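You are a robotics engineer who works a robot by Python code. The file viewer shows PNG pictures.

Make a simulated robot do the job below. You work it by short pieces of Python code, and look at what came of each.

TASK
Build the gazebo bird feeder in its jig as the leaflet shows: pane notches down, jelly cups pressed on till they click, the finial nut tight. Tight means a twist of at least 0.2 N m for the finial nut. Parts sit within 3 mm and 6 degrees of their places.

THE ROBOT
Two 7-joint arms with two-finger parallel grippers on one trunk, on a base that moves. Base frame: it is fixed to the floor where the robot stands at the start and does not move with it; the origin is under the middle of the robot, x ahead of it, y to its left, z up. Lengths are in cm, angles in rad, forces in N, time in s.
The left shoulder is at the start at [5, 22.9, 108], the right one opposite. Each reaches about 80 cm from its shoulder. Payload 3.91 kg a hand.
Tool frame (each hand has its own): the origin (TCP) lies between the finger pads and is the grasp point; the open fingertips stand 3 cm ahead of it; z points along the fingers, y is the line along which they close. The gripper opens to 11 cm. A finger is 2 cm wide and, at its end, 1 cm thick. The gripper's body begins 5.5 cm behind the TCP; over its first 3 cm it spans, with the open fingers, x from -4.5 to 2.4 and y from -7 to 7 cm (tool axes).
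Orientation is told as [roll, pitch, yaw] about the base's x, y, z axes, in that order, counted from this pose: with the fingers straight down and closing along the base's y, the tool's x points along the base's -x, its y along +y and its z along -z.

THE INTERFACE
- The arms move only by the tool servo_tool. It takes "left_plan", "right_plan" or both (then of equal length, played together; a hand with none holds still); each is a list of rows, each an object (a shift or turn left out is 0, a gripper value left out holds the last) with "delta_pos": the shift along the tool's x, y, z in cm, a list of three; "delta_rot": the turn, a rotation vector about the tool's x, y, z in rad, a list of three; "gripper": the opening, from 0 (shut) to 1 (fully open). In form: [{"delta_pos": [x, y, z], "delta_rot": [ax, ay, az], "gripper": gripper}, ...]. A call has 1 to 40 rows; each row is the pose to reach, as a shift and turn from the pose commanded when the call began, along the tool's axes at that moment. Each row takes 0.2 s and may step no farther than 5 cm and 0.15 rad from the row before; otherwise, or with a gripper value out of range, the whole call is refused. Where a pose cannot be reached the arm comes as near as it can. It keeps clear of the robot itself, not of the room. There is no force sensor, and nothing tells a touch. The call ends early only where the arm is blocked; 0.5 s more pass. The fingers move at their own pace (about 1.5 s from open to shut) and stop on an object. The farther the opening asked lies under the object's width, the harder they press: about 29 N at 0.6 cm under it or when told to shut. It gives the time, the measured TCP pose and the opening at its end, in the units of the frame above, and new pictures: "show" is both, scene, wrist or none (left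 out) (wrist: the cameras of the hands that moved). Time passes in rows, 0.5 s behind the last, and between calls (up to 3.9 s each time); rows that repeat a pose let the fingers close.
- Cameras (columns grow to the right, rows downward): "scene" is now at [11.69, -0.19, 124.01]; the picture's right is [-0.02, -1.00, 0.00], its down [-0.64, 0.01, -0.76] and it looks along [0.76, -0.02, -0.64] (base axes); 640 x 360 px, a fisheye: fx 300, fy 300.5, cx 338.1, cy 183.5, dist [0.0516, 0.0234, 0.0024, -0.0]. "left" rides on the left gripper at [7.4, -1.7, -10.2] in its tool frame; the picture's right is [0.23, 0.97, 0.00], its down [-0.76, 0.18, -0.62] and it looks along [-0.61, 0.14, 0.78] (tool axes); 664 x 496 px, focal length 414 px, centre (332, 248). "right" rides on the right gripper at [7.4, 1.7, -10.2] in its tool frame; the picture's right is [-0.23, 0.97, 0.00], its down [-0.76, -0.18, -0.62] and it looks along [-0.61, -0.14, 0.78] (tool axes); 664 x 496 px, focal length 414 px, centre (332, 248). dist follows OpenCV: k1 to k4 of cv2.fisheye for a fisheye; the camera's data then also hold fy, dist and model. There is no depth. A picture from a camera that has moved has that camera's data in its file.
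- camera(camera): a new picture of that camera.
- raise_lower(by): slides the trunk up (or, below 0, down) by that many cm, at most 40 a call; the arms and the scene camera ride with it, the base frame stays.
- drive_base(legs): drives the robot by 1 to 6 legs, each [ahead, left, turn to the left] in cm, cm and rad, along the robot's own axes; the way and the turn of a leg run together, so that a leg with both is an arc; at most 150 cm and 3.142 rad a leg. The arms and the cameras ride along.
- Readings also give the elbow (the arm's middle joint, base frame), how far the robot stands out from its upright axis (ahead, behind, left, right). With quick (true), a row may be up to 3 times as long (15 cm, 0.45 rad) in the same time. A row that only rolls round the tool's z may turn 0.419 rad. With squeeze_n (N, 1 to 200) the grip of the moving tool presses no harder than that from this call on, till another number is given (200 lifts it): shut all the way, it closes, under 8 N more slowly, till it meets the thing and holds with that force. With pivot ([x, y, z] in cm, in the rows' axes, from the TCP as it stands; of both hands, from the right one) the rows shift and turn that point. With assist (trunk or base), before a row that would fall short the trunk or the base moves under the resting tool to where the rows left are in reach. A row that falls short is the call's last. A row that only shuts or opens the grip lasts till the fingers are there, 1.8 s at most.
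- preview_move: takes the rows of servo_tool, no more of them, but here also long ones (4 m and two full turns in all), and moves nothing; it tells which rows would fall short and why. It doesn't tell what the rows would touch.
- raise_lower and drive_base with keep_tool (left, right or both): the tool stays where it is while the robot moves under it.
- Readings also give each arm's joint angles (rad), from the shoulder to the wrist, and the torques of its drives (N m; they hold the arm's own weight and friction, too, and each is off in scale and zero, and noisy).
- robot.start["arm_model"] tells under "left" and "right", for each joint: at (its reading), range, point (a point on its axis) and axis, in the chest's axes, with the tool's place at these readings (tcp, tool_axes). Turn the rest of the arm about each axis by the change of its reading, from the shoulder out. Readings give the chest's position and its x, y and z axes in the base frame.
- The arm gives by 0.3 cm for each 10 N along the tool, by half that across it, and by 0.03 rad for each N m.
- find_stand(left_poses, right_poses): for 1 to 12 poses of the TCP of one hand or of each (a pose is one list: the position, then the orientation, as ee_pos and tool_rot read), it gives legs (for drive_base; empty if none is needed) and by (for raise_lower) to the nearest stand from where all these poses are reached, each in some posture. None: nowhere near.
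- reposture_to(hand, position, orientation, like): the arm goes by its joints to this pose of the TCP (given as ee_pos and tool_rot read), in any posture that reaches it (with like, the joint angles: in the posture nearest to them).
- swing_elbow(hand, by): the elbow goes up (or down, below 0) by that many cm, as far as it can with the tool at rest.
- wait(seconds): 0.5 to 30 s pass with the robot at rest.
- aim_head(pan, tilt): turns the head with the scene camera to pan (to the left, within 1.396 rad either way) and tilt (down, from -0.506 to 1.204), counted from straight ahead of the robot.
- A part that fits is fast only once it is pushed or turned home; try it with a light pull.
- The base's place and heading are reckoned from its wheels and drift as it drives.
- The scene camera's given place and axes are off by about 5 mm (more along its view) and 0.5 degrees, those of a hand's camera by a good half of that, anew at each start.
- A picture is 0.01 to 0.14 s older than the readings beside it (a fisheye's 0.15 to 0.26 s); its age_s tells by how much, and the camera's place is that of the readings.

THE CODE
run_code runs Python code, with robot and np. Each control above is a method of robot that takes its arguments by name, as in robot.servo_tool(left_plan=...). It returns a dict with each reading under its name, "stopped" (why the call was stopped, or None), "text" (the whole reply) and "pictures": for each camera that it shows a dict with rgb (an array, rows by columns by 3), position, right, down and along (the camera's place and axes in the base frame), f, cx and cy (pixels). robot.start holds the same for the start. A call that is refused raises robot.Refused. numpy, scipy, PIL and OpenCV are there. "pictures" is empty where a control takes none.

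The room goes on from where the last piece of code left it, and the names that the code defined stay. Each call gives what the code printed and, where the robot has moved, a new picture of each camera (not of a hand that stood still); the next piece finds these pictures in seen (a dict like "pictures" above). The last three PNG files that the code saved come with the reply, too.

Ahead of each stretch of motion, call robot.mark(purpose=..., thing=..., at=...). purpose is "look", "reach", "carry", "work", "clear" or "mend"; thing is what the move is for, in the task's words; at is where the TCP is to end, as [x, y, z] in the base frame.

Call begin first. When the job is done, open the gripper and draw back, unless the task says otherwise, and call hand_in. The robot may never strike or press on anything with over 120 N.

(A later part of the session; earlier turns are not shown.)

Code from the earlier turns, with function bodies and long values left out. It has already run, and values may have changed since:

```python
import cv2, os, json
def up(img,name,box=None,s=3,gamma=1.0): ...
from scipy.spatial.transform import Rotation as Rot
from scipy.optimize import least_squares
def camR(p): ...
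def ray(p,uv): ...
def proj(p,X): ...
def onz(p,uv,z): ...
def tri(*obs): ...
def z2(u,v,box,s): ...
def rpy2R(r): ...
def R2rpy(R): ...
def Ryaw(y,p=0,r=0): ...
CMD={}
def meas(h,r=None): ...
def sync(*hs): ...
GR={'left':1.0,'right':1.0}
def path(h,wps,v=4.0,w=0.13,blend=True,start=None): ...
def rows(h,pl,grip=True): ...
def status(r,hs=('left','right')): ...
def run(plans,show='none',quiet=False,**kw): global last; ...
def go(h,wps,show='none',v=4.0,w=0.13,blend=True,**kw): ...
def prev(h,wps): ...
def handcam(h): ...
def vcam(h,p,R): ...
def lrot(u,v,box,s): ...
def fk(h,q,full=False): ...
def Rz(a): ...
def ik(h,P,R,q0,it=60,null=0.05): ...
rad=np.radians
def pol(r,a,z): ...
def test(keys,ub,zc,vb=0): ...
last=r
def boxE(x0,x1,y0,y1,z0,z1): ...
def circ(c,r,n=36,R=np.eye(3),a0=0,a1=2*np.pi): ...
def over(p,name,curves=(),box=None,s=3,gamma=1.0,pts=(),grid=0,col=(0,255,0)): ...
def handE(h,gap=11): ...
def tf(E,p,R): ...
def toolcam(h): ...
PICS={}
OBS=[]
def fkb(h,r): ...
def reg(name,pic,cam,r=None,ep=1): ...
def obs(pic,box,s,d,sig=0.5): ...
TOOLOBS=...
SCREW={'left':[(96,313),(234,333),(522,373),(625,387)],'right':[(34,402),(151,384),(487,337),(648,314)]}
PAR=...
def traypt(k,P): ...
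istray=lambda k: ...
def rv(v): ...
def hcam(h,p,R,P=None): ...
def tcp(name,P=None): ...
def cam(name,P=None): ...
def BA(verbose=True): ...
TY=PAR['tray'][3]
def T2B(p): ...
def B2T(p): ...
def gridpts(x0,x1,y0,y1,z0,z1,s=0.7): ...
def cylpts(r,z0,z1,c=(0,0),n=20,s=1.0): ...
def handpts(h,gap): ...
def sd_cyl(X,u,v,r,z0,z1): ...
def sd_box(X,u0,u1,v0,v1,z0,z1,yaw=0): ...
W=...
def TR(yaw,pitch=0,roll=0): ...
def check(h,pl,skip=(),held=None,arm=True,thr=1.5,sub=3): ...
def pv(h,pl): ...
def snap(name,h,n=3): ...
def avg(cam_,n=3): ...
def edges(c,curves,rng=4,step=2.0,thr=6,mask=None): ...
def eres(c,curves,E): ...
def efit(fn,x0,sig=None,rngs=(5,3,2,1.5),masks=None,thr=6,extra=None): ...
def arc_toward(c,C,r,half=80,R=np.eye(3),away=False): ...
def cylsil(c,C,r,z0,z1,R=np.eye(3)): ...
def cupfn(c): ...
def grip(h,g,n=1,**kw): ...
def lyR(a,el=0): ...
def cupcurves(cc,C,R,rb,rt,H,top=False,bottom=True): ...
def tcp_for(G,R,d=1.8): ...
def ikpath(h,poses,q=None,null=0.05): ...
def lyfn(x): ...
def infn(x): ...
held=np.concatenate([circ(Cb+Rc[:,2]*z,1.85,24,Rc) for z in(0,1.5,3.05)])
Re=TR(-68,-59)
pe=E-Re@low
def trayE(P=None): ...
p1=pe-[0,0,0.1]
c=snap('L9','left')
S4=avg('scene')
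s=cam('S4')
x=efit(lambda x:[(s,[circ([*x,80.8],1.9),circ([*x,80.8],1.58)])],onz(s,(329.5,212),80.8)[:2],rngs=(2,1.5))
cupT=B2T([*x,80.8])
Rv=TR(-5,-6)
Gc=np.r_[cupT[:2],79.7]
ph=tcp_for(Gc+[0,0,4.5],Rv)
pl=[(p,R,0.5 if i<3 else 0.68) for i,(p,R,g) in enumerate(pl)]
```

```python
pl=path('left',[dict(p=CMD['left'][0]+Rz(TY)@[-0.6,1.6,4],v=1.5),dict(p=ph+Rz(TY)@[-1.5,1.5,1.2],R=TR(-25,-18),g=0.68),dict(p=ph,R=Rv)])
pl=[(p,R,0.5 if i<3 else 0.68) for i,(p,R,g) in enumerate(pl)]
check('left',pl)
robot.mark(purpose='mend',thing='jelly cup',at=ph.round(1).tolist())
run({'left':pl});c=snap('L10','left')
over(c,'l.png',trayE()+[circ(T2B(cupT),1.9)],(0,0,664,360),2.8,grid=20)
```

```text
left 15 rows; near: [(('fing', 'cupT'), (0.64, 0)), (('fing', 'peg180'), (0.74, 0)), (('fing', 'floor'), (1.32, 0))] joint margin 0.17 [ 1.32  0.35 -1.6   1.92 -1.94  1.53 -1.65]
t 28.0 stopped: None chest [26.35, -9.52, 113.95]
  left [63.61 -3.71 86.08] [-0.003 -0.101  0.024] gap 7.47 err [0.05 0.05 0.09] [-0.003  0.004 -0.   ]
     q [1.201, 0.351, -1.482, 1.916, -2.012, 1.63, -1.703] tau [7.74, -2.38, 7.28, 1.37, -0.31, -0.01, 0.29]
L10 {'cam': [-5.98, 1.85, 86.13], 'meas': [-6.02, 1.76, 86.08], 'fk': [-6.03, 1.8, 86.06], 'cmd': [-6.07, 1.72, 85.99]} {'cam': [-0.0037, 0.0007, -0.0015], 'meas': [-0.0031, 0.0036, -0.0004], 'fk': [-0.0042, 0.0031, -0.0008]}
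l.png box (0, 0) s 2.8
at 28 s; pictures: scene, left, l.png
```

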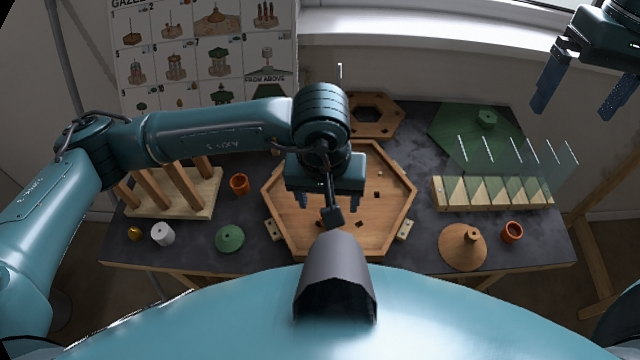

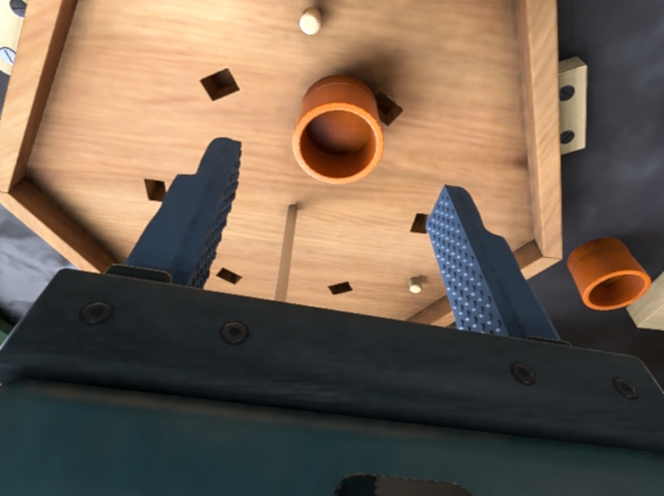

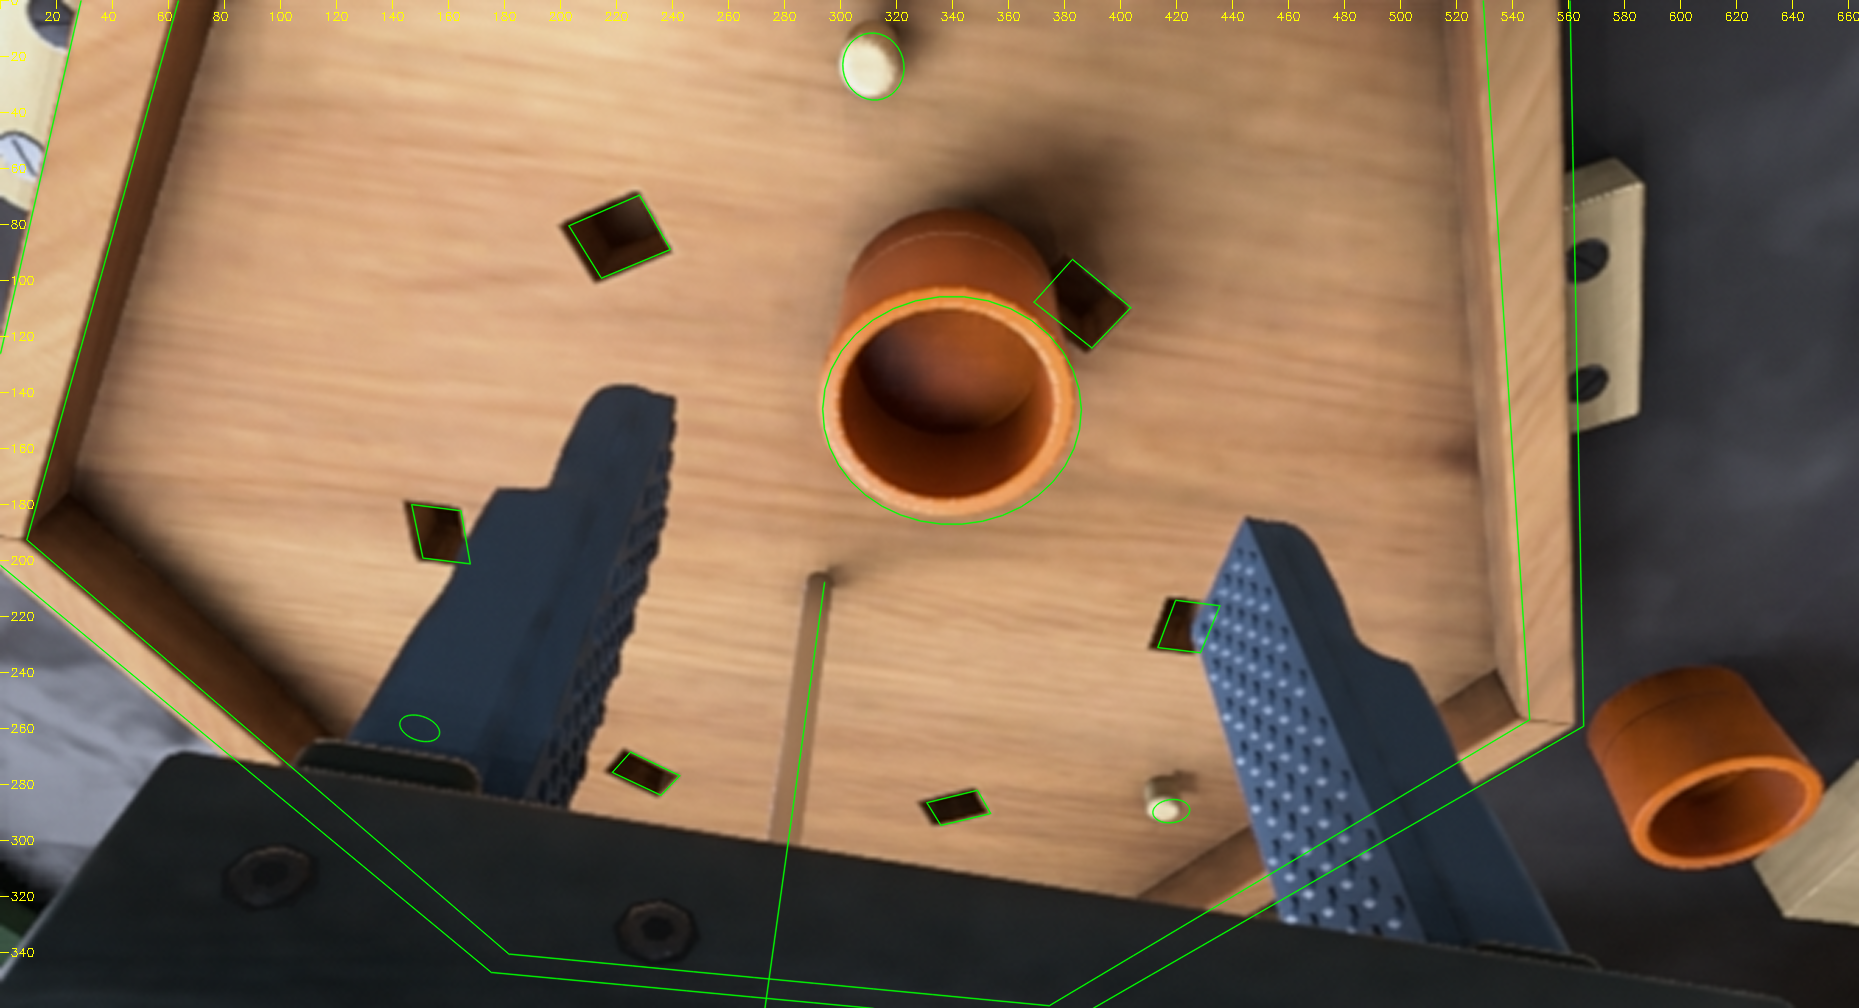

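```python
def hull_mask(m,c,X,d=3):
    X=np.array(X);X=X[(X-c['position'])@c['along']>0.8]
    if len(X)<3: return
    uv=np.clip(proj(c,X),-3000,3000).astype(np.int32);hl=cv2.convexHull(uv);cv2.fillConvexPoly(m,hl,1);cv2.polylines(m,[hl],True,1,2*d)
def handmask(h,gap,extra=()):
    m=np.zeros((496,664),np.uint8);ct=hcam(h,np.zeros(3),np.eye(3));g=gap/2
    poly={'left':[(0,335),(58,262),(640,346),(664,380),(664,496),(0,496)],'right':[(0,380),(16,357),(664,256),(664,496),(0,496)]}[h]
    cv2.fillPoly(m,[np.array(poly,np.int32)],1)
    for k in(1,-1):
        hull_mask(m,ct,gridpts(-1,1,*sorted((k*g,k*(g+1))),0.8,3,3));hull_mask(m,ct,gridpts(-1.1,1.1,*sorted((k*g,k*(g+1.75))),-6,1.0,9))
    for X in extra: hull_mask(m,ct,X)
    return m
PAR['hole']=np.array([0.5,0.67]);PAR['rod']=np.array([0.25,0.,0.])
def trayC(P,c):
    t=P['tray'];d=P['dim'];a,b=P['hole'];E=[]
    for k in range(30,390,60):
        R=Rz(t[3]+rad(k));Q=t[:3]+np.array([[d[0]+a,b,0],[d[0]+a,-b,0],[d[0]-a,-b,0],[d[0]-a,b,0],[d[0]+a,b,0]])@R.T
        E+=[np.array([Q[i]*.88+Q[i+1]*.12,Q[i]*.12+Q[i+1]*.88]) for i in range(4)]
    for k in range(30,390,60):
        for r in(d[3],d[4]): E.append(np.linspace(*[t[:3]+[r*np.cos(t[3]+rad(j)),r*np.sin(t[3]+rad(j)),d[5]] for j in(k,k+60)],4))
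    return E
EOBS={}
def worldmask(m,c,skip=('table','floor','wall','sill')):
    for n,o in W.items():
        if n in skip or n[:3] in('rim','jig','lea','led'): continue
        X=np.r_[circ([o[1],o[2],max(o[4],77.7 if np.hypot(o[1],o[2])<13 else 75.8)],o[3],12),circ([o[1],o[2],o[5]],o[3],12)] if o[0]=='c' else gridpts(*o[1:7],50)@(Rz(o[7]).T if len(o)>7 else np.eye(3))
        X=np.concatenate([np.linspace(X[i],X[(i+len(X)//2)%len(X)] if o[0]=='c' else X[i^1],8) for i in range(len(X))])
        hull_mask(m,c,np.array([T2B(x) for x in X]),2)
    return m
def locate(name,gap=None,extra=(),rngs=(6,4,2,1.5),show=None):
    d=PICS[name];h=d['cam'];m=worldmask(handmask(h,last[h+'_finger_gap'] if gap is None else gap,extra),cam(name))
    def fn(e):
        P=dict(PAR);P['e_'+name]=e;c=cam(name,P);return [(c,trayC(PAR,c))]
    e=efit(fn,np.zeros(6),[0.1]*3+[0.001]*3,rngs,[m]);PAR['e_'+name]=e
    E=efit.E[0];E=E[np.abs(eres(*fn(e)[0],E))<1.2];keep=(E[:,0]<24)|(np.arange(len(E))%5==0);EOBS[name]=E[keep];d['mask']=m
    p,R=tcp(name);print(name,'e',e.round(4),'sd',efit.sd[:3].round(3),'tcp',B2T(p).round(2),'off cmd',((p-d['src']['cmd'][0])@Rz(TY)).round(2),Rot.from_matrix(R@d['src']['cmd'][1].T).as_rotvec().round(4))
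    return cam(name)
def BA(verbose=True):
    global TY
    cnt={}
    for o in OBS: cnt.setdefault(o[1],set()).add(o[0])
    use=[o for o in OBS if istray(o[1]) or len(cnt[o[1]])>1]
    for k in {o[1] for o in use if not istray(o[1])}:
        if 'x_'+k not in PAR: PAR['x_'+k]=tri(*[(cam(o[0]),o[2]) for o in use if o[1]==k])[0]
    names=sorted({o[0] for o in use}|set(EOBS))
    for n in names:
        if PICS[n]['cam']!='scene': PAR.setdefault('e_'+n,np.zeros(6))
    ks=[k for k in PAR if k!='rod' and(not k.startswith('e_') or k[2:] in names)];ix=np.cumsum([0]+[len(PAR[k]) for k in ks]);sl={k:slice(ix[i],ix[i+1]) for i,k in enumerate(ks)}
    un=lambda x:{k:x[sl[k]] for k in ks}
    by={n:[o for o in use if o[0]==n] for n in names}
    UV={n:np.array([o[2] for o in by[n]]) for n in names};SG={n:np.array([o[3] for o in by[n]])[:,None] if by[n] else 0 for n in names}
    def blk(n,P):
        R=[]
        if n is None:
            s=P['scr'];SX=[[s[0],-s[2],s[1]],[s[3],-s[5],s[4]],[s[3],s[5],s[4]],[s[0],s[2],s[1]]]
            for h in('left','right'):
                c=hcam(h,np.zeros(3),np.eye(3),P);R.append((proj(c,[o[0] for o in TOOLOBS[h]])-[o[1] for o in TOOLOBS[h]]).ravel()/1.5)
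                R.append((proj(c,SX)-SCREW[h]).ravel()/2);R.append(P['m'+h[0]]/([0.3]*3+[0.005]*3))
            R+=[(s[[0,3]]-2.4)/0.2,P['ms']/([0.6]*3+[0.009]*3),P['drift']/[1,1,0.02],(P['hole']-[.5,.67])/0.2];return np.concatenate(R)
        c=cam(n,P)
        if by[n]:
            X=np.array([traypt(o[1],P) if istray(o[1]) else P['x_'+o[1]] for o in by[n]]);R.append(((proj(c,X).reshape(-1,2)-UV[n])/SG[n]).ravel())
        if n in EOBS: R.append(eres(c,trayC(P,c),EOBS[n])/0.8)
        if 'e_'+n in P: R.append(P['e_'+n]/([0.07]*3+[0.0012]*3))
        return np.concatenate(R)
    dep={None:['scr','ml','mr','ms','drift','hole']}
    for n in names:
        d=PICS[n];dep[n]=['tray','dim','hole','m'+d['cam'][0]]+(['drift'] if d['ep']==0 else [])+(['e_'+n] if 'e_'+n in PAR else [])+list({'x_'+o[1] for o in by[n] if not istray(o[1])})
    f=lambda x:np.concatenate([blk(n,un(x)) for n in dep])
    def jac(x):
        Js=[]
        for n in dep:
            r0=blk(n,un(x));J=np.zeros((len(r0),len(x)))
            for k in dep[n]:
                for j in range(sl[k].start,sl[k].stop):
                    y=x.copy();y[j]+=1e-5;J[:,j]=(blk(n,un(y))-r0)/1e-5
            Js.append(J)
        return np.concatenate(Js)
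    s=least_squares(f,np.concatenate([PAR[k] for k in ks]),jac,loss='soft_l1',f_scale=1.5,x_scale='jac',max_nfev=12);PAR.update(un(s.x));TY=PAR['tray'][3]
    sd=un(np.sqrt(np.diag(np.linalg.pinv(s.jac.T@s.jac))))
    for k in ks:
        if k in('tray','dim','hole','ml','mr','ms') or verbose and k[0]=='e': print(k,PAR[k].round(4),'sd',sd[k][:3].round(2))
    if verbose: print({n:round(float(np.sqrt((blk(n,PAR)**2).mean())),2) for n in dep})
    return sd
c=locate('L10')
obs('L10',(0,0),2.8,{'p180':(868,68),'p60':(1164,809),'cupL2':(1727,808),'jigL1':(1587,384)})
sd=BA();c=locate('L10')
x=efit(lambda x:[(c,[circ([*x[:2],PAR['tray'][2]+3.05],x[2]),circ([*x[:2],PAR['tray'][2]+3.05],x[3]),arc_toward(c,np.r_[x[:2],PAR['tray'][2]],x[4],55)])],[*T2B(cupT)[:2],1.9,1.58,1.8]);print(x);cupT=B2T([*x[:2],PAR['tray'][2]+3.05]);print(cupT)
over(c,'l.png',trayC(PAR,c)+[circ(T2B(cupT),1.9)],(130,0,580,320),4)
```

```text
efit n 655 inl 0.92 med 0.16
L10 e [-0.039  0.053  0.068  0.004  0.003  0.002] sd [0.012 0.006 0.008] tcp [-6.05  1.86 86.16] off cmd [0.03 0.14 0.17] [-0.     0.005  0.001]
tray [69.799 -4.8   77.723  0.112] sd [0.05 0.05 0.06]
dim [ 7.499  9.773  0.757 15.46  14.328  1.592 29.238] sd [0.02 0.02 0.02]
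ml [ 0.32  -0.48  -0.408 -0.005 -0.004 -0.001] sd [0.03 0.03 0.04]
mr [-0.176 -0.218  0.212  0.003 -0.004  0.001] sd [0.04 0.03 0.05]
ms [ 0.061 -0.394  1.058  0.005 -0.001  0.   ] sd [0.1  0.14 0.09]
e_L0 [ 0.08  -0.024  0.049  0.    -0.001 -0.001] sd [0.07 0.05 0.06]
e_L1 [-0.013 -0.104 -0.078 -0.001  0.    -0.   ] sd [0.07 0.08 0.07]
e_R0 [ 0.035 -0.022  0.046 -0.    -0.001 -0.   ] sd [0.07 0.06 0.07]
e_R2 [-0.018  0.002 -0.002  0.     0.    -0.   ] sd [0.06 0.06 0.06]
e_L3 [-0.083 -0.007 -0.017 -0.    -0.     0.   ] sd [0.05 0.04 0.05]
e_L4 [-0.036 -0.003 -0.03   0.     0.    -0.   ] sd [0.05 0.04 0.05]
e_L5 [ 0.107  0.03   0.049 -0.    -0.     0.   ] sd [0.06 0.04 0.06]
e_L8 [-0.066  0.029 -0.017 -0.    -0.    -0.001] sd [0.05 0.05 0.05]
hole [0.519 0.719] sd [0.01 0.01]
e_L10 [-0.033  0.062  0.026  0.002  0.001  0.001] sd [0.04 0.04 0.04]
{None: 0.7, 'L0': 0.62, 'L1': 0.55, 'L10': 0.28, 'L3': 0.33, 'L4': 0.19, 'L5': 0.52, 'L8': 0.52, 'R0': 0.49, 'R2': 0.8, 'S1': 0.77, 'S2': 0.68}
efit n 669 inl 0.99 med 0.12
L10 e [-0.031  0.059  0.025  0.002  0.001  0.001] sd [0.007 0.005 0.005] tcp [-6.04  1.87 86.12] off cmd [0.04 0.15 0.13] [-0.002  0.004  0.   ]
efit n 285 inl 0.97 med 0.13
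[63.613 -3.798  1.875  1.583  1.737]
[-6.036  1.683 80.773]
l.png box (130, 0) s 4
at 28 s; pictures: l.png
```

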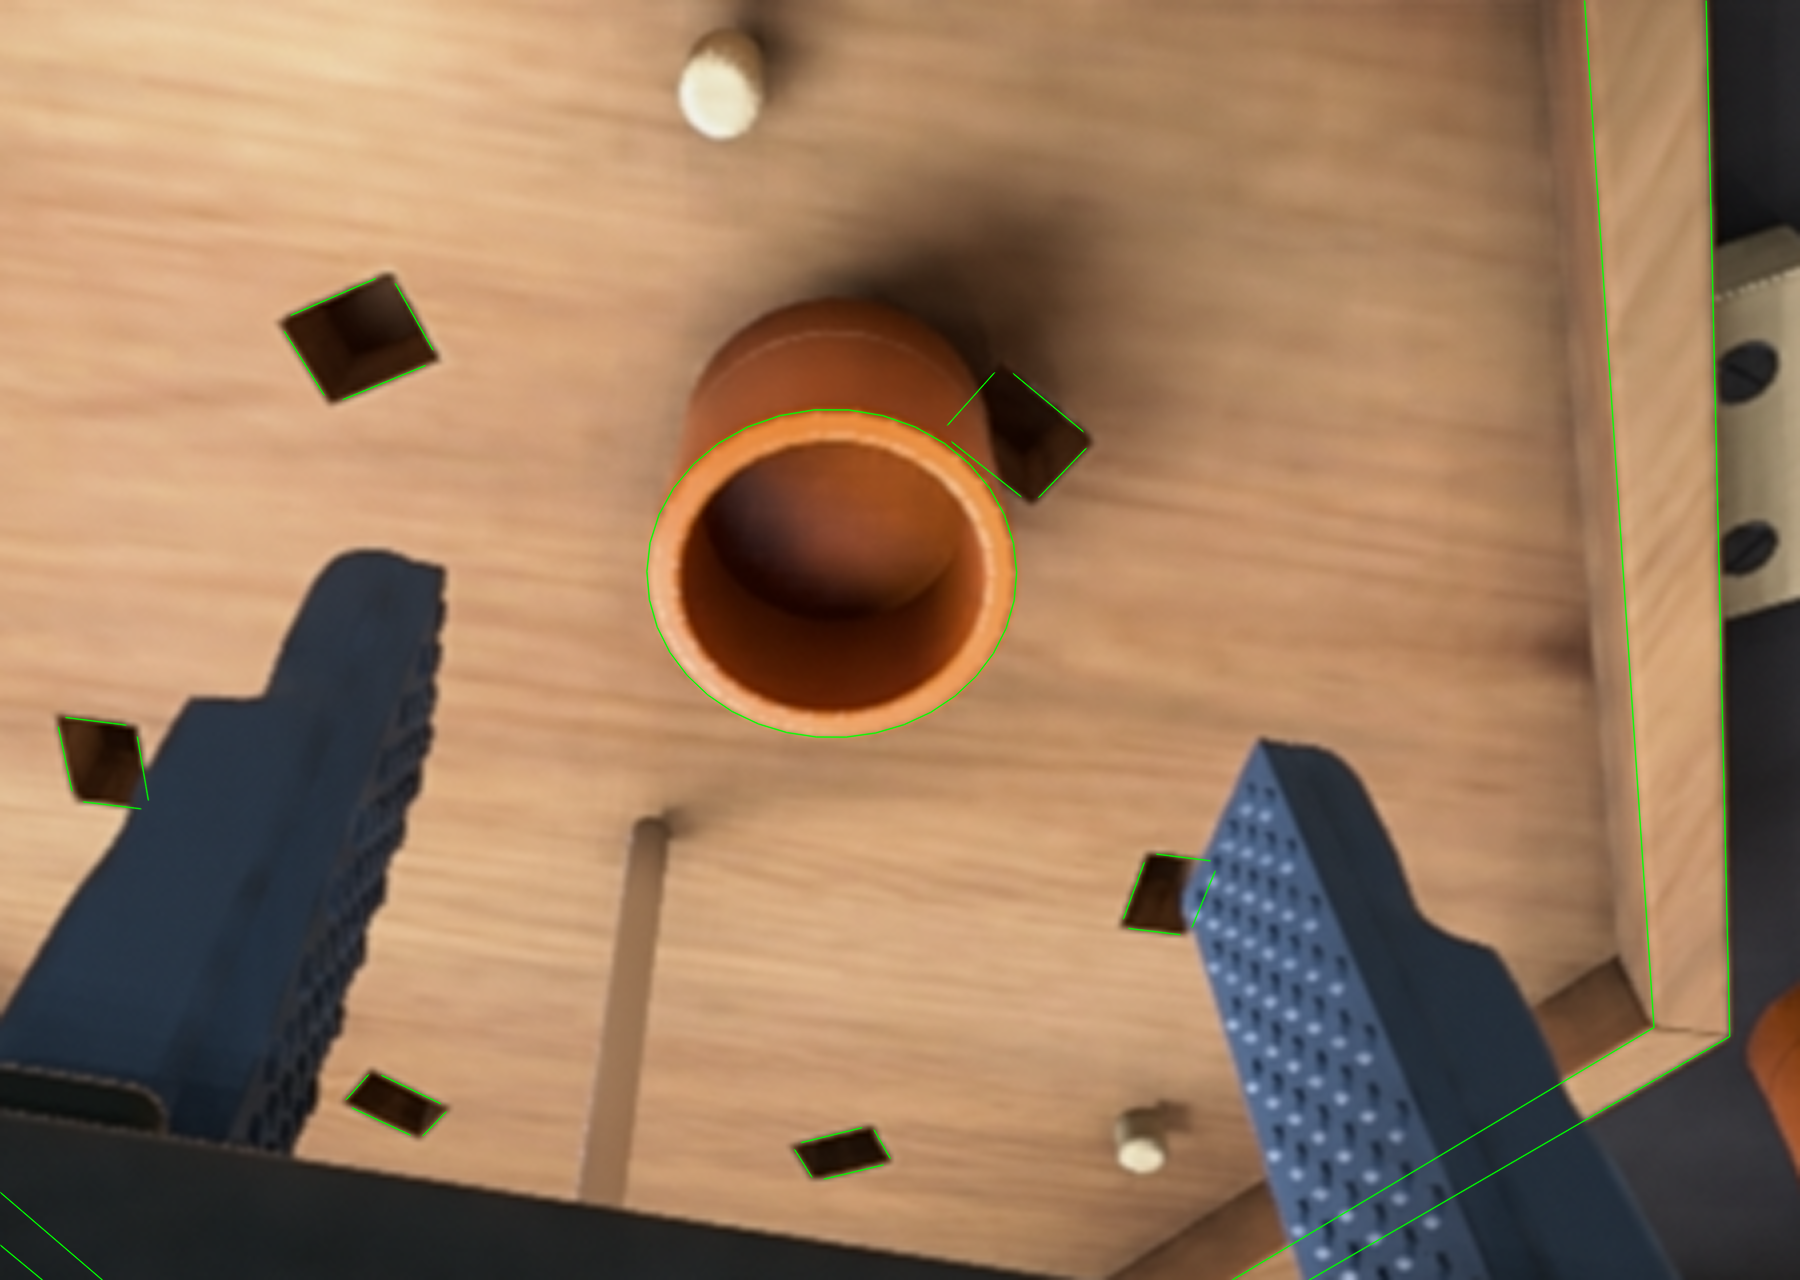

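```python
OFF={'left':np.array([0.04,0.12,0.1]),'right':np.zeros(3)}
def cmdp(h,p): return p-Rz(TY)@OFF[h]
def free(h,tol=0.3,rt=0.012):
    p,R=fkb(h,last);e=(p+meas(h)[0])/2-CMD[h][0]-Rz(TY)@OFF[h];a=np.linalg.norm(Rot.from_matrix(R@CMD[h][1].T).as_rotvec())
    ok=np.linalg.norm(e)<tol and a<rt;print('free' if ok else 'NOT FREE',e.round(2),round(a,4));return ok
W['cupT']=('c',*cupT[:2],1.9,77,80.8)
pg=cmdp('left',tcp_for([*cupT[:2],79.9],Rv,1.7))
pl=path('left',[dict(p=pg+[0,0,3],v=1.2),dict(p=pg,v=1.2)]);check('left',pl)
robot.mark(purpose='reach',thing='jelly cup',at=pg.round(1).tolist())
run({'left':pl})
if free('left'): grip('left',0.0)
c=snap('L11','left')
```

```text
left 5 rows; near: [(('fing', 'floor'), (0.7, 4))] joint margin 0.41 [ 1.26  0.34 -1.68  1.86 -2.02  1.45 -1.66]
t 29.5 stopped: None chest [26.36, -9.53, 113.95]
  left [63.4  -3.99 81.53] [-0.002 -0.103  0.021] gap 7.47 err [-0.01 -0.06  0.04] [-0.002  0.002 -0.003]
     q [1.136, 0.346, -1.552, 1.864, -2.101, 1.546, -1.717] tau [8.04, -2.3, 7.33, 1.85, -0.2, 0.07, 0.3]
free [-0.01 -0.11 -0.07] 0.0048
t 30.7 stopped: None chest [26.36, -9.53, 113.95]
  left [63.41 -3.99 81.54] [-0.002 -0.103  0.021] gap 3.69 err [ 0.   -0.06  0.05] [-0.002  0.002 -0.003]
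     q [1.136, 0.346, -1.552, 1.864, -2.101, 1.546, -1.717] tau [7.79, -2.4, 7.15, 1.53, -0.25, 0.04, 0.31]
L11 {'cam': [-6.21, 1.71, 81.52], 'meas': [-6.26, 1.52, 81.54], 'fk': [-6.2, 1.67, 81.5], 'cmd': [-6.25, 1.58, 81.49]} {'cam': [-0.0027, 0.0007, -0.0034], 'meas': [-0.002, 0.0017, -0.0033], 'fk': [-0.0039, 0.0015, -0.0024]}
at 31 s; pictures: scene, left
```

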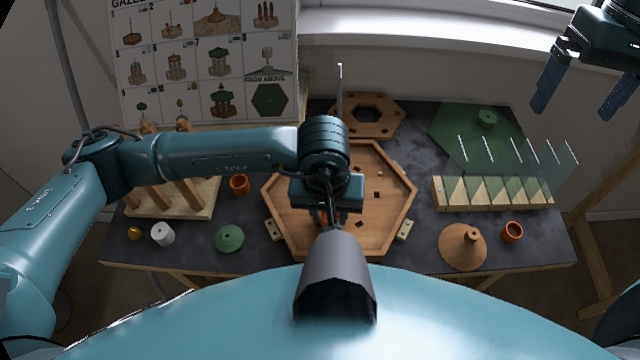

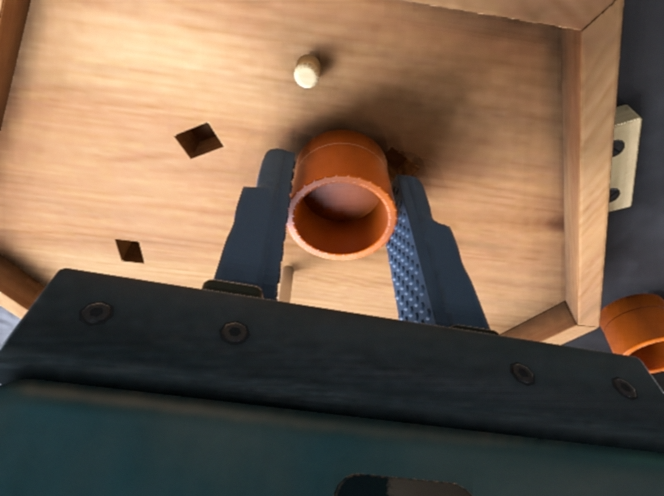

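```python
del W['cupT']
def toolview(name):
    ct=hcam(PICS[name]['cam'],np.zeros(3),np.eye(3));ct['rgb']=PICS[name]['pic']['rgb'];return ct
CUP=dict(rb=1.74,rt=1.875,ri=1.583,H=3.05)
def cup_in_hand(name,C0,Rc0,sig=(.3,.1,.1,.02,.05)):
    ct=toolview(name);h=PICS[name]['cam']
    def mk(x): return C0+x[:3],rv([x[3],x[4],0])@Rc0
    def fn(x):
        C,R=mk(x);T=C+R[:,2]*CUP['H'];return [(ct,[circ(T,CUP['rt'],36,R),circ(T,CUP['ri'],36,R),arc_toward(ct,C,CUP['rb'],55,R)])]
    x=efit(fn,np.zeros(5),sig);C,R=mk(x);print('cup in hand',C,R[:,2],'d',x);cup_in_hand.cv=fn(x)[0][1];return C,R
def cuppts(C,R): return np.concatenate([circ(C+R[:,2]*z,1.9,24,R) for z in(0,1.5,3.05)])
pt,Rt=tcp('L11');C0=Rt.T@(T2B([*cupT[:2],PAR['tray'][2]])-pt);Rc0=Rt.T
c=locate('L11',extra=[cuppts(C0,Rc0)])
pt,Rt=tcp('L11');C0=Rt.T@(T2B([*cupT[:2],PAR['tray'][2]])-pt);Rc0=Rt.T
Cb,Rc=cup_in_hand('L11',C0,Rc0);print('bottom',B2T(pt+Rt@Cb))
pk=onz(c,(306.5,73.5),PAR['tray'][2]+0.8);print('peg',B2T(pk))
over(c,'l.png',trayC(PAR,c)+tf(cup_in_hand.cv,pt,Rt)+[circ(traypt('p180',PAR),0.3),circ(traypt('p180',PAR)-[0,0,PAR['dim'][2]],0.38)],(160,30,460,280),5)
Z0=PAR['tray'][2]
p_h=cmdp('left',np.r_[traypt('p180',PAR)[:2],Z0+1.4]-Rv@Cb)
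pl=path('left',[dict(p=CMD['left'][0]+[0,0,1.9],v=1.2),dict(p=p_h+[0,0,0.5],v=1.8),dict(p=p_h,v=0.5)]);check('left',pl,held=cuppts(Cb,Rc))
robot.mark(purpose='carry',thing='jelly cup',at=p_h.round(1).tolist())
run({'left':pl});snap('L12','left');c=locate('L12',extra=[cuppts(Cb,Rc)]);Cb2,Rc2=cup_in_hand('L12',Cb,Rc)
pt,Rt=tcp('L12');print('bottom',B2T(pt+Rt@Cb2),'axis',Rt@Rc2[:,2])
```

```text
efit n 517 inl 0.93 med 0.20
L11 e [0.028 0.058 0.093 0.002 0.002 0.001] sd [0.003 0.006 0.005] tcp [-6.19  1.69 81.61] off cmd [0.06 0.11 0.12] [-0.001  0.004 -0.002]
efit n 310 inl 0.79 med 0.31
cup in hand [ 0.192 -0.003  3.919] [-0.103  0.008 -0.995] d [-0.047 -0.017  0.033  0.009  0.002]
bottom [-5.988  1.662 77.694]
peg [-9.868  0.007 78.523]
l.png box (160, 30) s 5
left 6 rows; near: [(('held', 'floor'), (0.05, 0)), (('held', 'rim3'), (0.7, 5)), (('held', 'peg180'), (0.8, 3)), (('fing', 'floor'), (0.9, 0))] joint margin 0.47 [ 1.28  0.28 -1.7   1.96 -2.01  1.49 -1.51]
t 32.3 stopped: None chest [26.33, -9.57, 114.0]
  left [60.02 -5.94 83.01] [-0.002 -0.103  0.021] gap 3.69 err [0.18 0.07 0.07] [-0.002  0.002 -0.003]
     q [1.122, 0.297, -1.548, 1.963, -2.112, 1.627, -1.593] tau [7.07, -3.27, 6.62, 1.34, -0.34, -0.04, 0.31]
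L12 {'cam': [-9.99, 0.09, 83.15], 'meas': [-9.84, -0.05, 83.01], 'fk': [-10.05, -0.02, 82.98], 'cmd': [-10.03, -0.1, 82.94]} {'cam': [-0.0037, 0.0012, -0.0034], 'meas': [-0.002, 0.0017, -0.0033], 'fk': [-0.0022, 0.0024, -0.0029]}
efit n 873 inl 0.94 med 0.22
L12 e [-0.021  0.048  0.082  0.     0.     0.   ] sd [0.002 0.005 0.003] tcp [-9.98  0.06 83.13] off cmd [0.05 0.16 0.19] [-0.003  0.002 -0.003]
efit n 316 inl 0.78 med 0.32
cup in hand [0.224 0.018 3.876] [-0.101 -0.006 -0.995] d [ 0.032  0.02  -0.043 -0.014 -0.003]
bottom [-9.802  0.052 79.25 ] axis [-0.002 -0.004  1.   ]
at 32 s; pictures: scene, left, l.png
```

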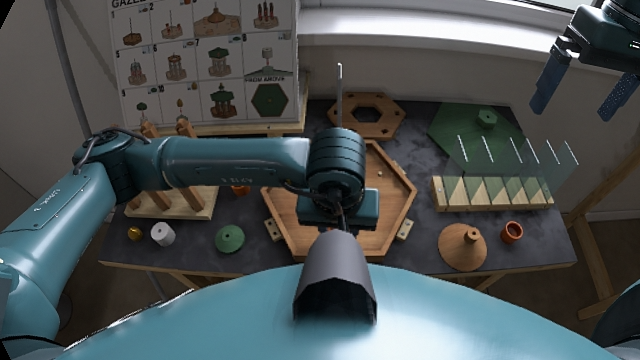

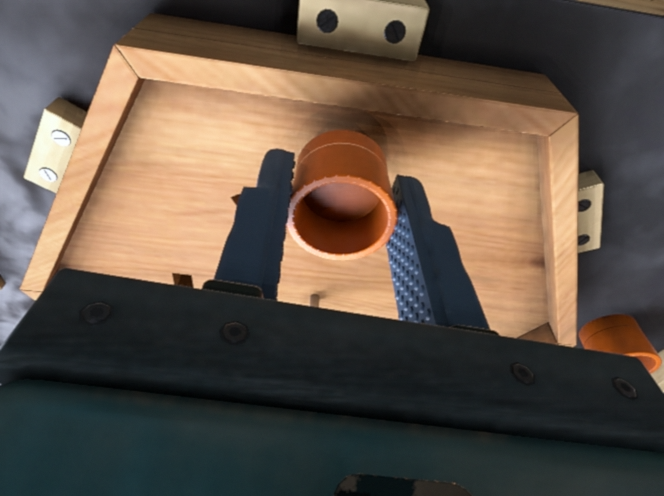

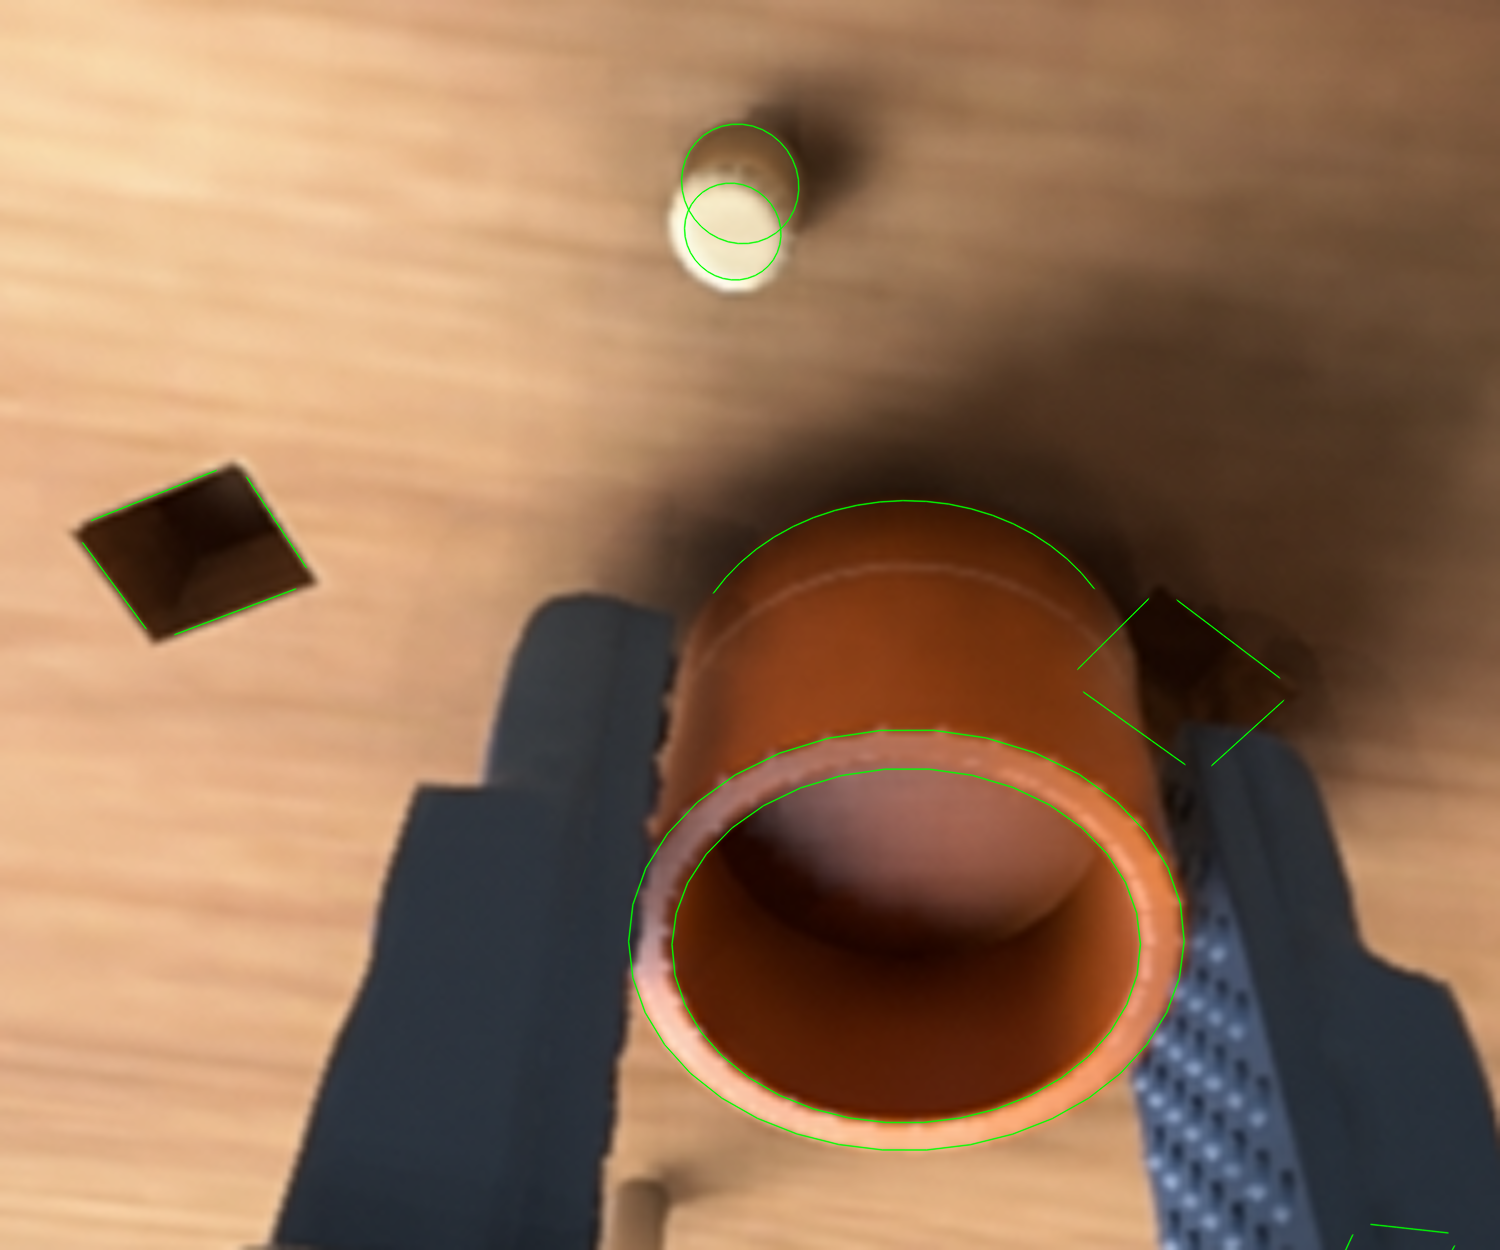

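```python
def slide(h,dT,step=0.3,hold=0,R=None,quiet=False):
    p,R0_=CMD[h];d=Rz(TY)@np.array(dT,float);n=max(1,int(np.ceil(np.linalg.norm(d)/step-1e-6)))
    dr=np.zeros(3) if R is None else Rot.from_matrix(R@R0_.T).as_rotvec();n=max(n,int(np.ceil(np.linalg.norm(dr)/0.1)))
    return run({h:[(p+d*min(k,n)/n,rv(dr*min(k,n)/n)@R0_,GR[h]) for k in range(1,n+1+hold)]},quiet=quiet)
def cupstate(name,h):
    global Cb2,Rc2
    snap(name,h);c=locate(name,extra=[cuppts(Cb2,Rc2)],rngs=(8,4,2,1.5));Cb2,Rc2=cup_in_hand(name,Cb2,Rc2,(.3,.1,.3,.02,.1))
    pt,Rt=tcp(name);b=B2T(pt+Rt@Cb2);print('>>> bottom',b,'above floor %.2f'%(b[2]-PAR['tray'][2]),'axis',Rt@Rc2[:,2]);return c
robot.mark(purpose='work',thing='jelly cup',at=(CMD['left'][0]-[0,0,1.6]).round(1).tolist())
slide('left',[0.02,-0.04,-1.6],0.32);c=cupstate('L13','left')
```

```text
t 33.9 stopped: None chest [26.31, -9.56, 114.0]
  left [59.93 -5.87 81.49] [ 0.    -0.103  0.021] gap 3.69 err [0.06 0.18 0.15] [-0.     0.002 -0.003]
     q [1.103, 0.295, -1.573, 1.941, -2.14, 1.597, -1.6] tau [6.7, -2.68, 6.51, 1.27, -0.41, -0.38, 0.29]
L13 {'cam': [-9.96, -0.01, 81.63], 'meas': [-9.93, 0.03, 81.49], 'fk': [-10.1, -0.1, 81.52], 'cmd': [-10.01, -0.14, 81.34]} {'cam': [-0.0045, 0.0021, -0.004], 'meas': [-0.0, 0.0017, -0.0031], 'fk': [-0.0032, 0.0027, -0.0042]}
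efit n 862 inl 0.94 med 0.23
L13 e [-0.003  0.049  0.076  0.001 -0.004  0.   ] sd [0.002 0.004 0.003] tcp [-9.99  0.02 81.62] off cmd [0.02 0.16 0.28] [-0.002 -0.001 -0.004]
efit n 316 inl 0.75 med 0.33
cup in hand [0.246 0.025 3.855] [-0.103 -0.011 -0.995] d [ 0.023  0.007 -0.021 -0.005  0.002]
>>> bottom [-9.828  0.027 77.762] above floor 0.04 axis [-0.003 -0.01   1.   ]
at 34 s; pictures: scene, left
```

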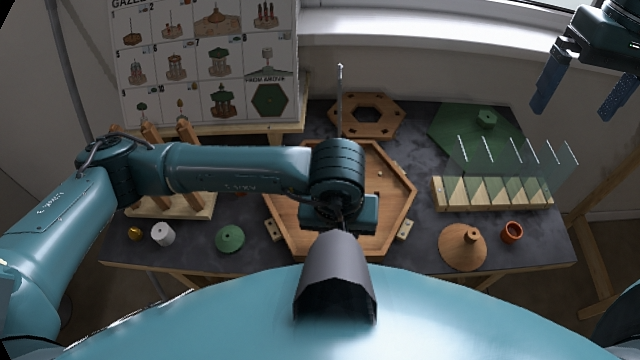

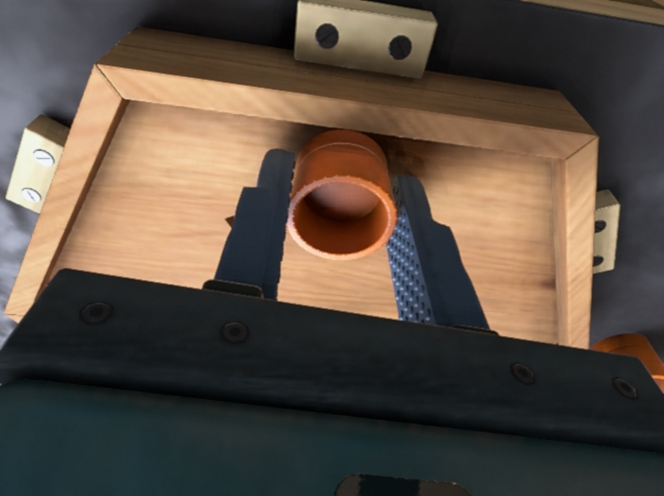

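```python
slide('left',[0,0,-0.7],0.25,hold=1);c=cupstate('L14','left')
slide('left',[0,0,0.7+0.1+0.22],0.35);c=cupstate('L15','left')
```

```text
t 34.8 stopped: None chest [26.17, -9.55, 114.02]
  left [59.93 -5.87 81.48] [-0.002 -0.107  0.02 ] gap 3.69 err [0.06 0.18 0.84] [-0.002 -0.002 -0.004]
     q [1.103, 0.295, -1.574, 1.939, -2.143, 1.595, -1.6] tau [3.88, -2.11, 1.95, -0.51, -0.29, -0.86, 0.35]
L14 {'cam': [-9.91, 0.09, 81.49], 'meas': [-9.93, 0.03, 81.48], 'fk': [-10.11, -0.09, 81.52], 'cmd': [-10.01, -0.14, 80.64]} {'cam': [-0.0021, -0.0017, -0.0004], 'meas': [-0.0019, -0.0023, -0.0043], 'fk': [-0.0033, -0.001, -0.003]}
efit n 865 inl 0.93 med 0.22
L14 e [-0.017  0.012  0.119  0.001 -0.002 -0.002] sd [0.002 0.004 0.003] tcp [-10.     0.03  81.62] off cmd [0.01 0.16 0.98] [-0.002 -0.004 -0.004]
efit n 317 inl 0.74 med 0.32
cup in hand [0.253 0.023 3.844] [-0.102 -0.012 -0.995] d [ 0.007 -0.001 -0.011 -0.001 -0.001]
>>> bottom [-9.835  0.027 77.768] above floor 0.04 axis [-0.006 -0.01   1.   ]
t 35.7 stopped: None chest [26.37, -9.58, 113.93]
  left [59.97 -5.95 81.66] [-0.005 -0.101  0.019] gap 3.69 err [ 0.1  0.1 -0. ] [-0.005  0.004 -0.006]
     q [1.107, 0.297, -1.573, 1.941, -2.136, 1.597, -1.6] tau [8.32, -2.44, 8.41, 1.6, -0.44, 0.07, 0.26]
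L15 {'cam': [-9.79, -0.05, 81.61], 'meas': [-9.9, -0.05, 81.66], 'fk': [-9.95, -0.04, 81.53], 'cmd': [-10.01, -0.14, 81.66]} {'cam': [-0.0009, 0.0025, -0.0028], 'meas': [-0.0051, 0.0036, -0.0056], 'fk': [-0.0019, 0.003, -0.0026]}
efit n 865 inl 0.93 med 0.24
L15 e [-0.12   0.062  0.018  0.001 -0.006 -0.001] sd [0.002 0.004 0.003] tcp [-9.99  0.03 81.61] off cmd [ 0.02  0.17 -0.05] [-0.002 -0.003 -0.005]
efit n 319 inl 0.75 med 0.39
cup in hand [0.252 0.015 3.855] [-0.108 -0.006 -0.994] d [-0.001 -0.008  0.011  0.006  0.006]
>>> bottom [-9.829  0.019 77.755] above floor 0.03 axis [ 0.001 -0.004  1.   ]
at 36 s; pictures: scene
```

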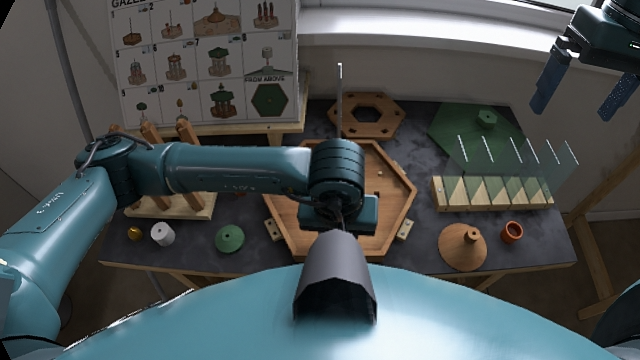

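```python
slide('left',[0,0,0.2],0.2);c=cupstate('L16','left')
```

```text
t 36.2 stopped: None chest [26.39, -9.57, 113.95]
  left [60.01 -5.9  81.8 ] [-0.004 -0.095  0.019] gap 3.69 err [ 0.14  0.15 -0.06] [-0.004  0.01  -0.006]
     q [1.11, 0.297, -1.569, 1.941, -2.128, 1.599, -1.604] tau [8.4, -2.98, 8.33, 2.12, -0.36, 0.14, 0.31]
L16 {'cam': [-9.76, 0.12, 81.88], 'meas': [-9.85, -0.0, 81.8], 'fk': [-9.92, -0.05, 81.72], 'cmd': [-10.01, -0.14, 81.86]} {'cam': [-0.0058, 0.0064, -0.0048], 'meas': [-0.0042, 0.0096, -0.0055], 'fk': [-0.0029, 0.0069, -0.005]}
efit n 863 inl 0.91 med 0.22
L16 e [-0.157 -0.013 -0.188  0.002 -0.013  0.001] sd [0.002 0.005 0.003] tcp [-10.     0.03  81.61] off cmd [ 0.01  0.17 -0.25] [-0.002 -0.005 -0.004]
efit n 315 inl 0.75 med 0.39
cup in hand [0.253 0.013 3.857] [-0.109 -0.005 -0.994] d [ 0.001 -0.002  0.002  0.001  0.001]
>>> bottom [-9.832  0.018 77.751] above floor 0.03 axis [-0.    -0.003  1.   ]
at 36 s; pictures: scene
```

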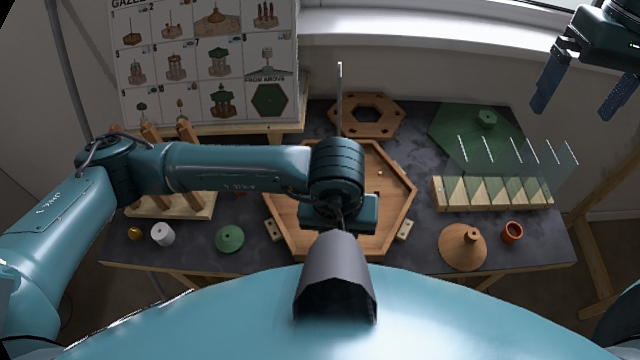

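```python
slide('left',[0,0,-0.42],0.21,quiet=True)
W['cup180']=('c',-9.78,0,1.9,77,80.8);del W['peg180']
c2=B2T(PAR['x_cupL2']);print(c2);W['cupL2']=('c',*c2[:2],1.9,75,78.8)
robot.mark(purpose='clear',thing='jelly cup',at=(CMD['left'][0]+[0,0,4.5]).round(1).tolist())
grip('left',0.6,quiet=True)
R2_=TR(78);ph=cmdp('left',tcp_for([*c2[:2],77.9+4.5],R2_,1.7))
pl=path('left',[dict(p=CMD['left'][0]+[0,0,4.8],v=2),dict(p=T2B([-7.5,12,87]),R=TR(35,-3)),dict(p=ph+[0,0,2],R=R2_),dict(p=ph,v=1.5)])
pl=[(p,R,0.6 if i<3 else 0.68) for i,(p,R,g) in enumerate(pl)]
check('left',pl,thr=2)
```

```text
[ 2.352 20.559 78.87 ]
left 16 rows; near: [(('fing', 'floor'), (0.98, 0)), (('fing', 'cup180'), (1.24, 0)), (('fing', 'rim3'), (1.29, 0))] joint margin 0.41 [ 1.35  0.78 -1.62  1.73 -1.76  1.39 -0.81]
at 38 s; pictures: scene, left
```

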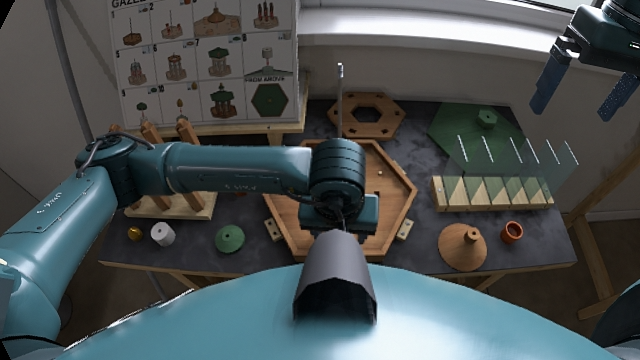

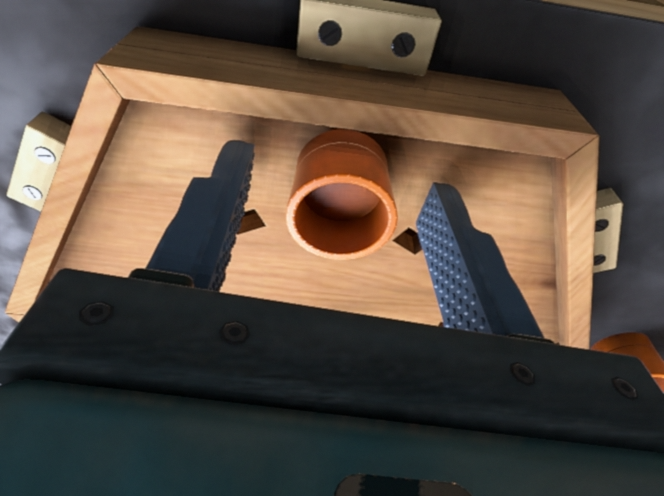

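```python
for n in('L13','L14','L15','L16'): EOBS.pop(n,None)
robot.mark(purpose='reach',thing='jelly cup',at=ph.round(1).tolist())
run({'left':pl});c=snap('L17','left');c=locate('L17')
def cup_on(c,x0,z0):
    fn=lambda x:[(c,[circ([*x,z0+CUP['H']],CUP['rt']),circ([*x,z0+CUP['H']],CUP['ri']),arc_toward(c,np.r_[x,z0],CUP['rb'],55)])]
    x=efit(fn,x0[:2],rngs=(9,5,2,1.5));cup_on.cv=fn(x)[0][1];return np.r_[x,z0]
c=cam('L17',{**PAR,'e_L17':np.zeros(6)})
X=cup_on(c,PAR['x_cupL2'],75.8);print(B2T(X))
over(c,'l.png',trayC(PAR,c)+cup_on.cv,(0,0,664,360),2.8,grid=20,pts=[PAR['x_'+k] for k in('prFR','prBR','psA','cap')])
```

```text
t 41.3 stopped: None chest [26.4, -9.54, 114.1]
  left [69.83 15.83 84.06] [ 0.001 -0.001  1.475] gap 7.46 err [0.01 0.06 0.06] [0.001 0.001 0.002]
     q [1.052, 0.75, -1.223, 1.728, -1.941, 1.606, -0.876] tau [8.02, 0.62, 7.27, 1.52, -0.22, 0.02, 0.34]
L17 {'cam': [2.55, 20.62, 84.12], 'meas': [2.33, 20.5, 84.06], 'fk': [2.42, 20.44, 84.14], 'cmd': [2.31, 20.44, 84.0]} {'cam': [0.0018, 0.0006, 0.0017], 'meas': [0.0011, 0.0009, 0.0022], 'fk': [-0.0001, 0.0002, 0.0018]}
efit n 53 inl 1.00 med 0.06
L17 e [-0.088 -0.005  0.007  0.     0.    -0.   ] sd [0.023 0.017 0.1  ] tcp [ 2.35 20.53 84.11] off cmd [0.03 0.09 0.11] [0.001 0.001 0.002]
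efit n 283 inl 0.63 med 0.49
[ 2.484 20.589 75.8  ]
l.png box (0, 0) s 2.8
at 41 s; pictures: scene, left, l.png
```

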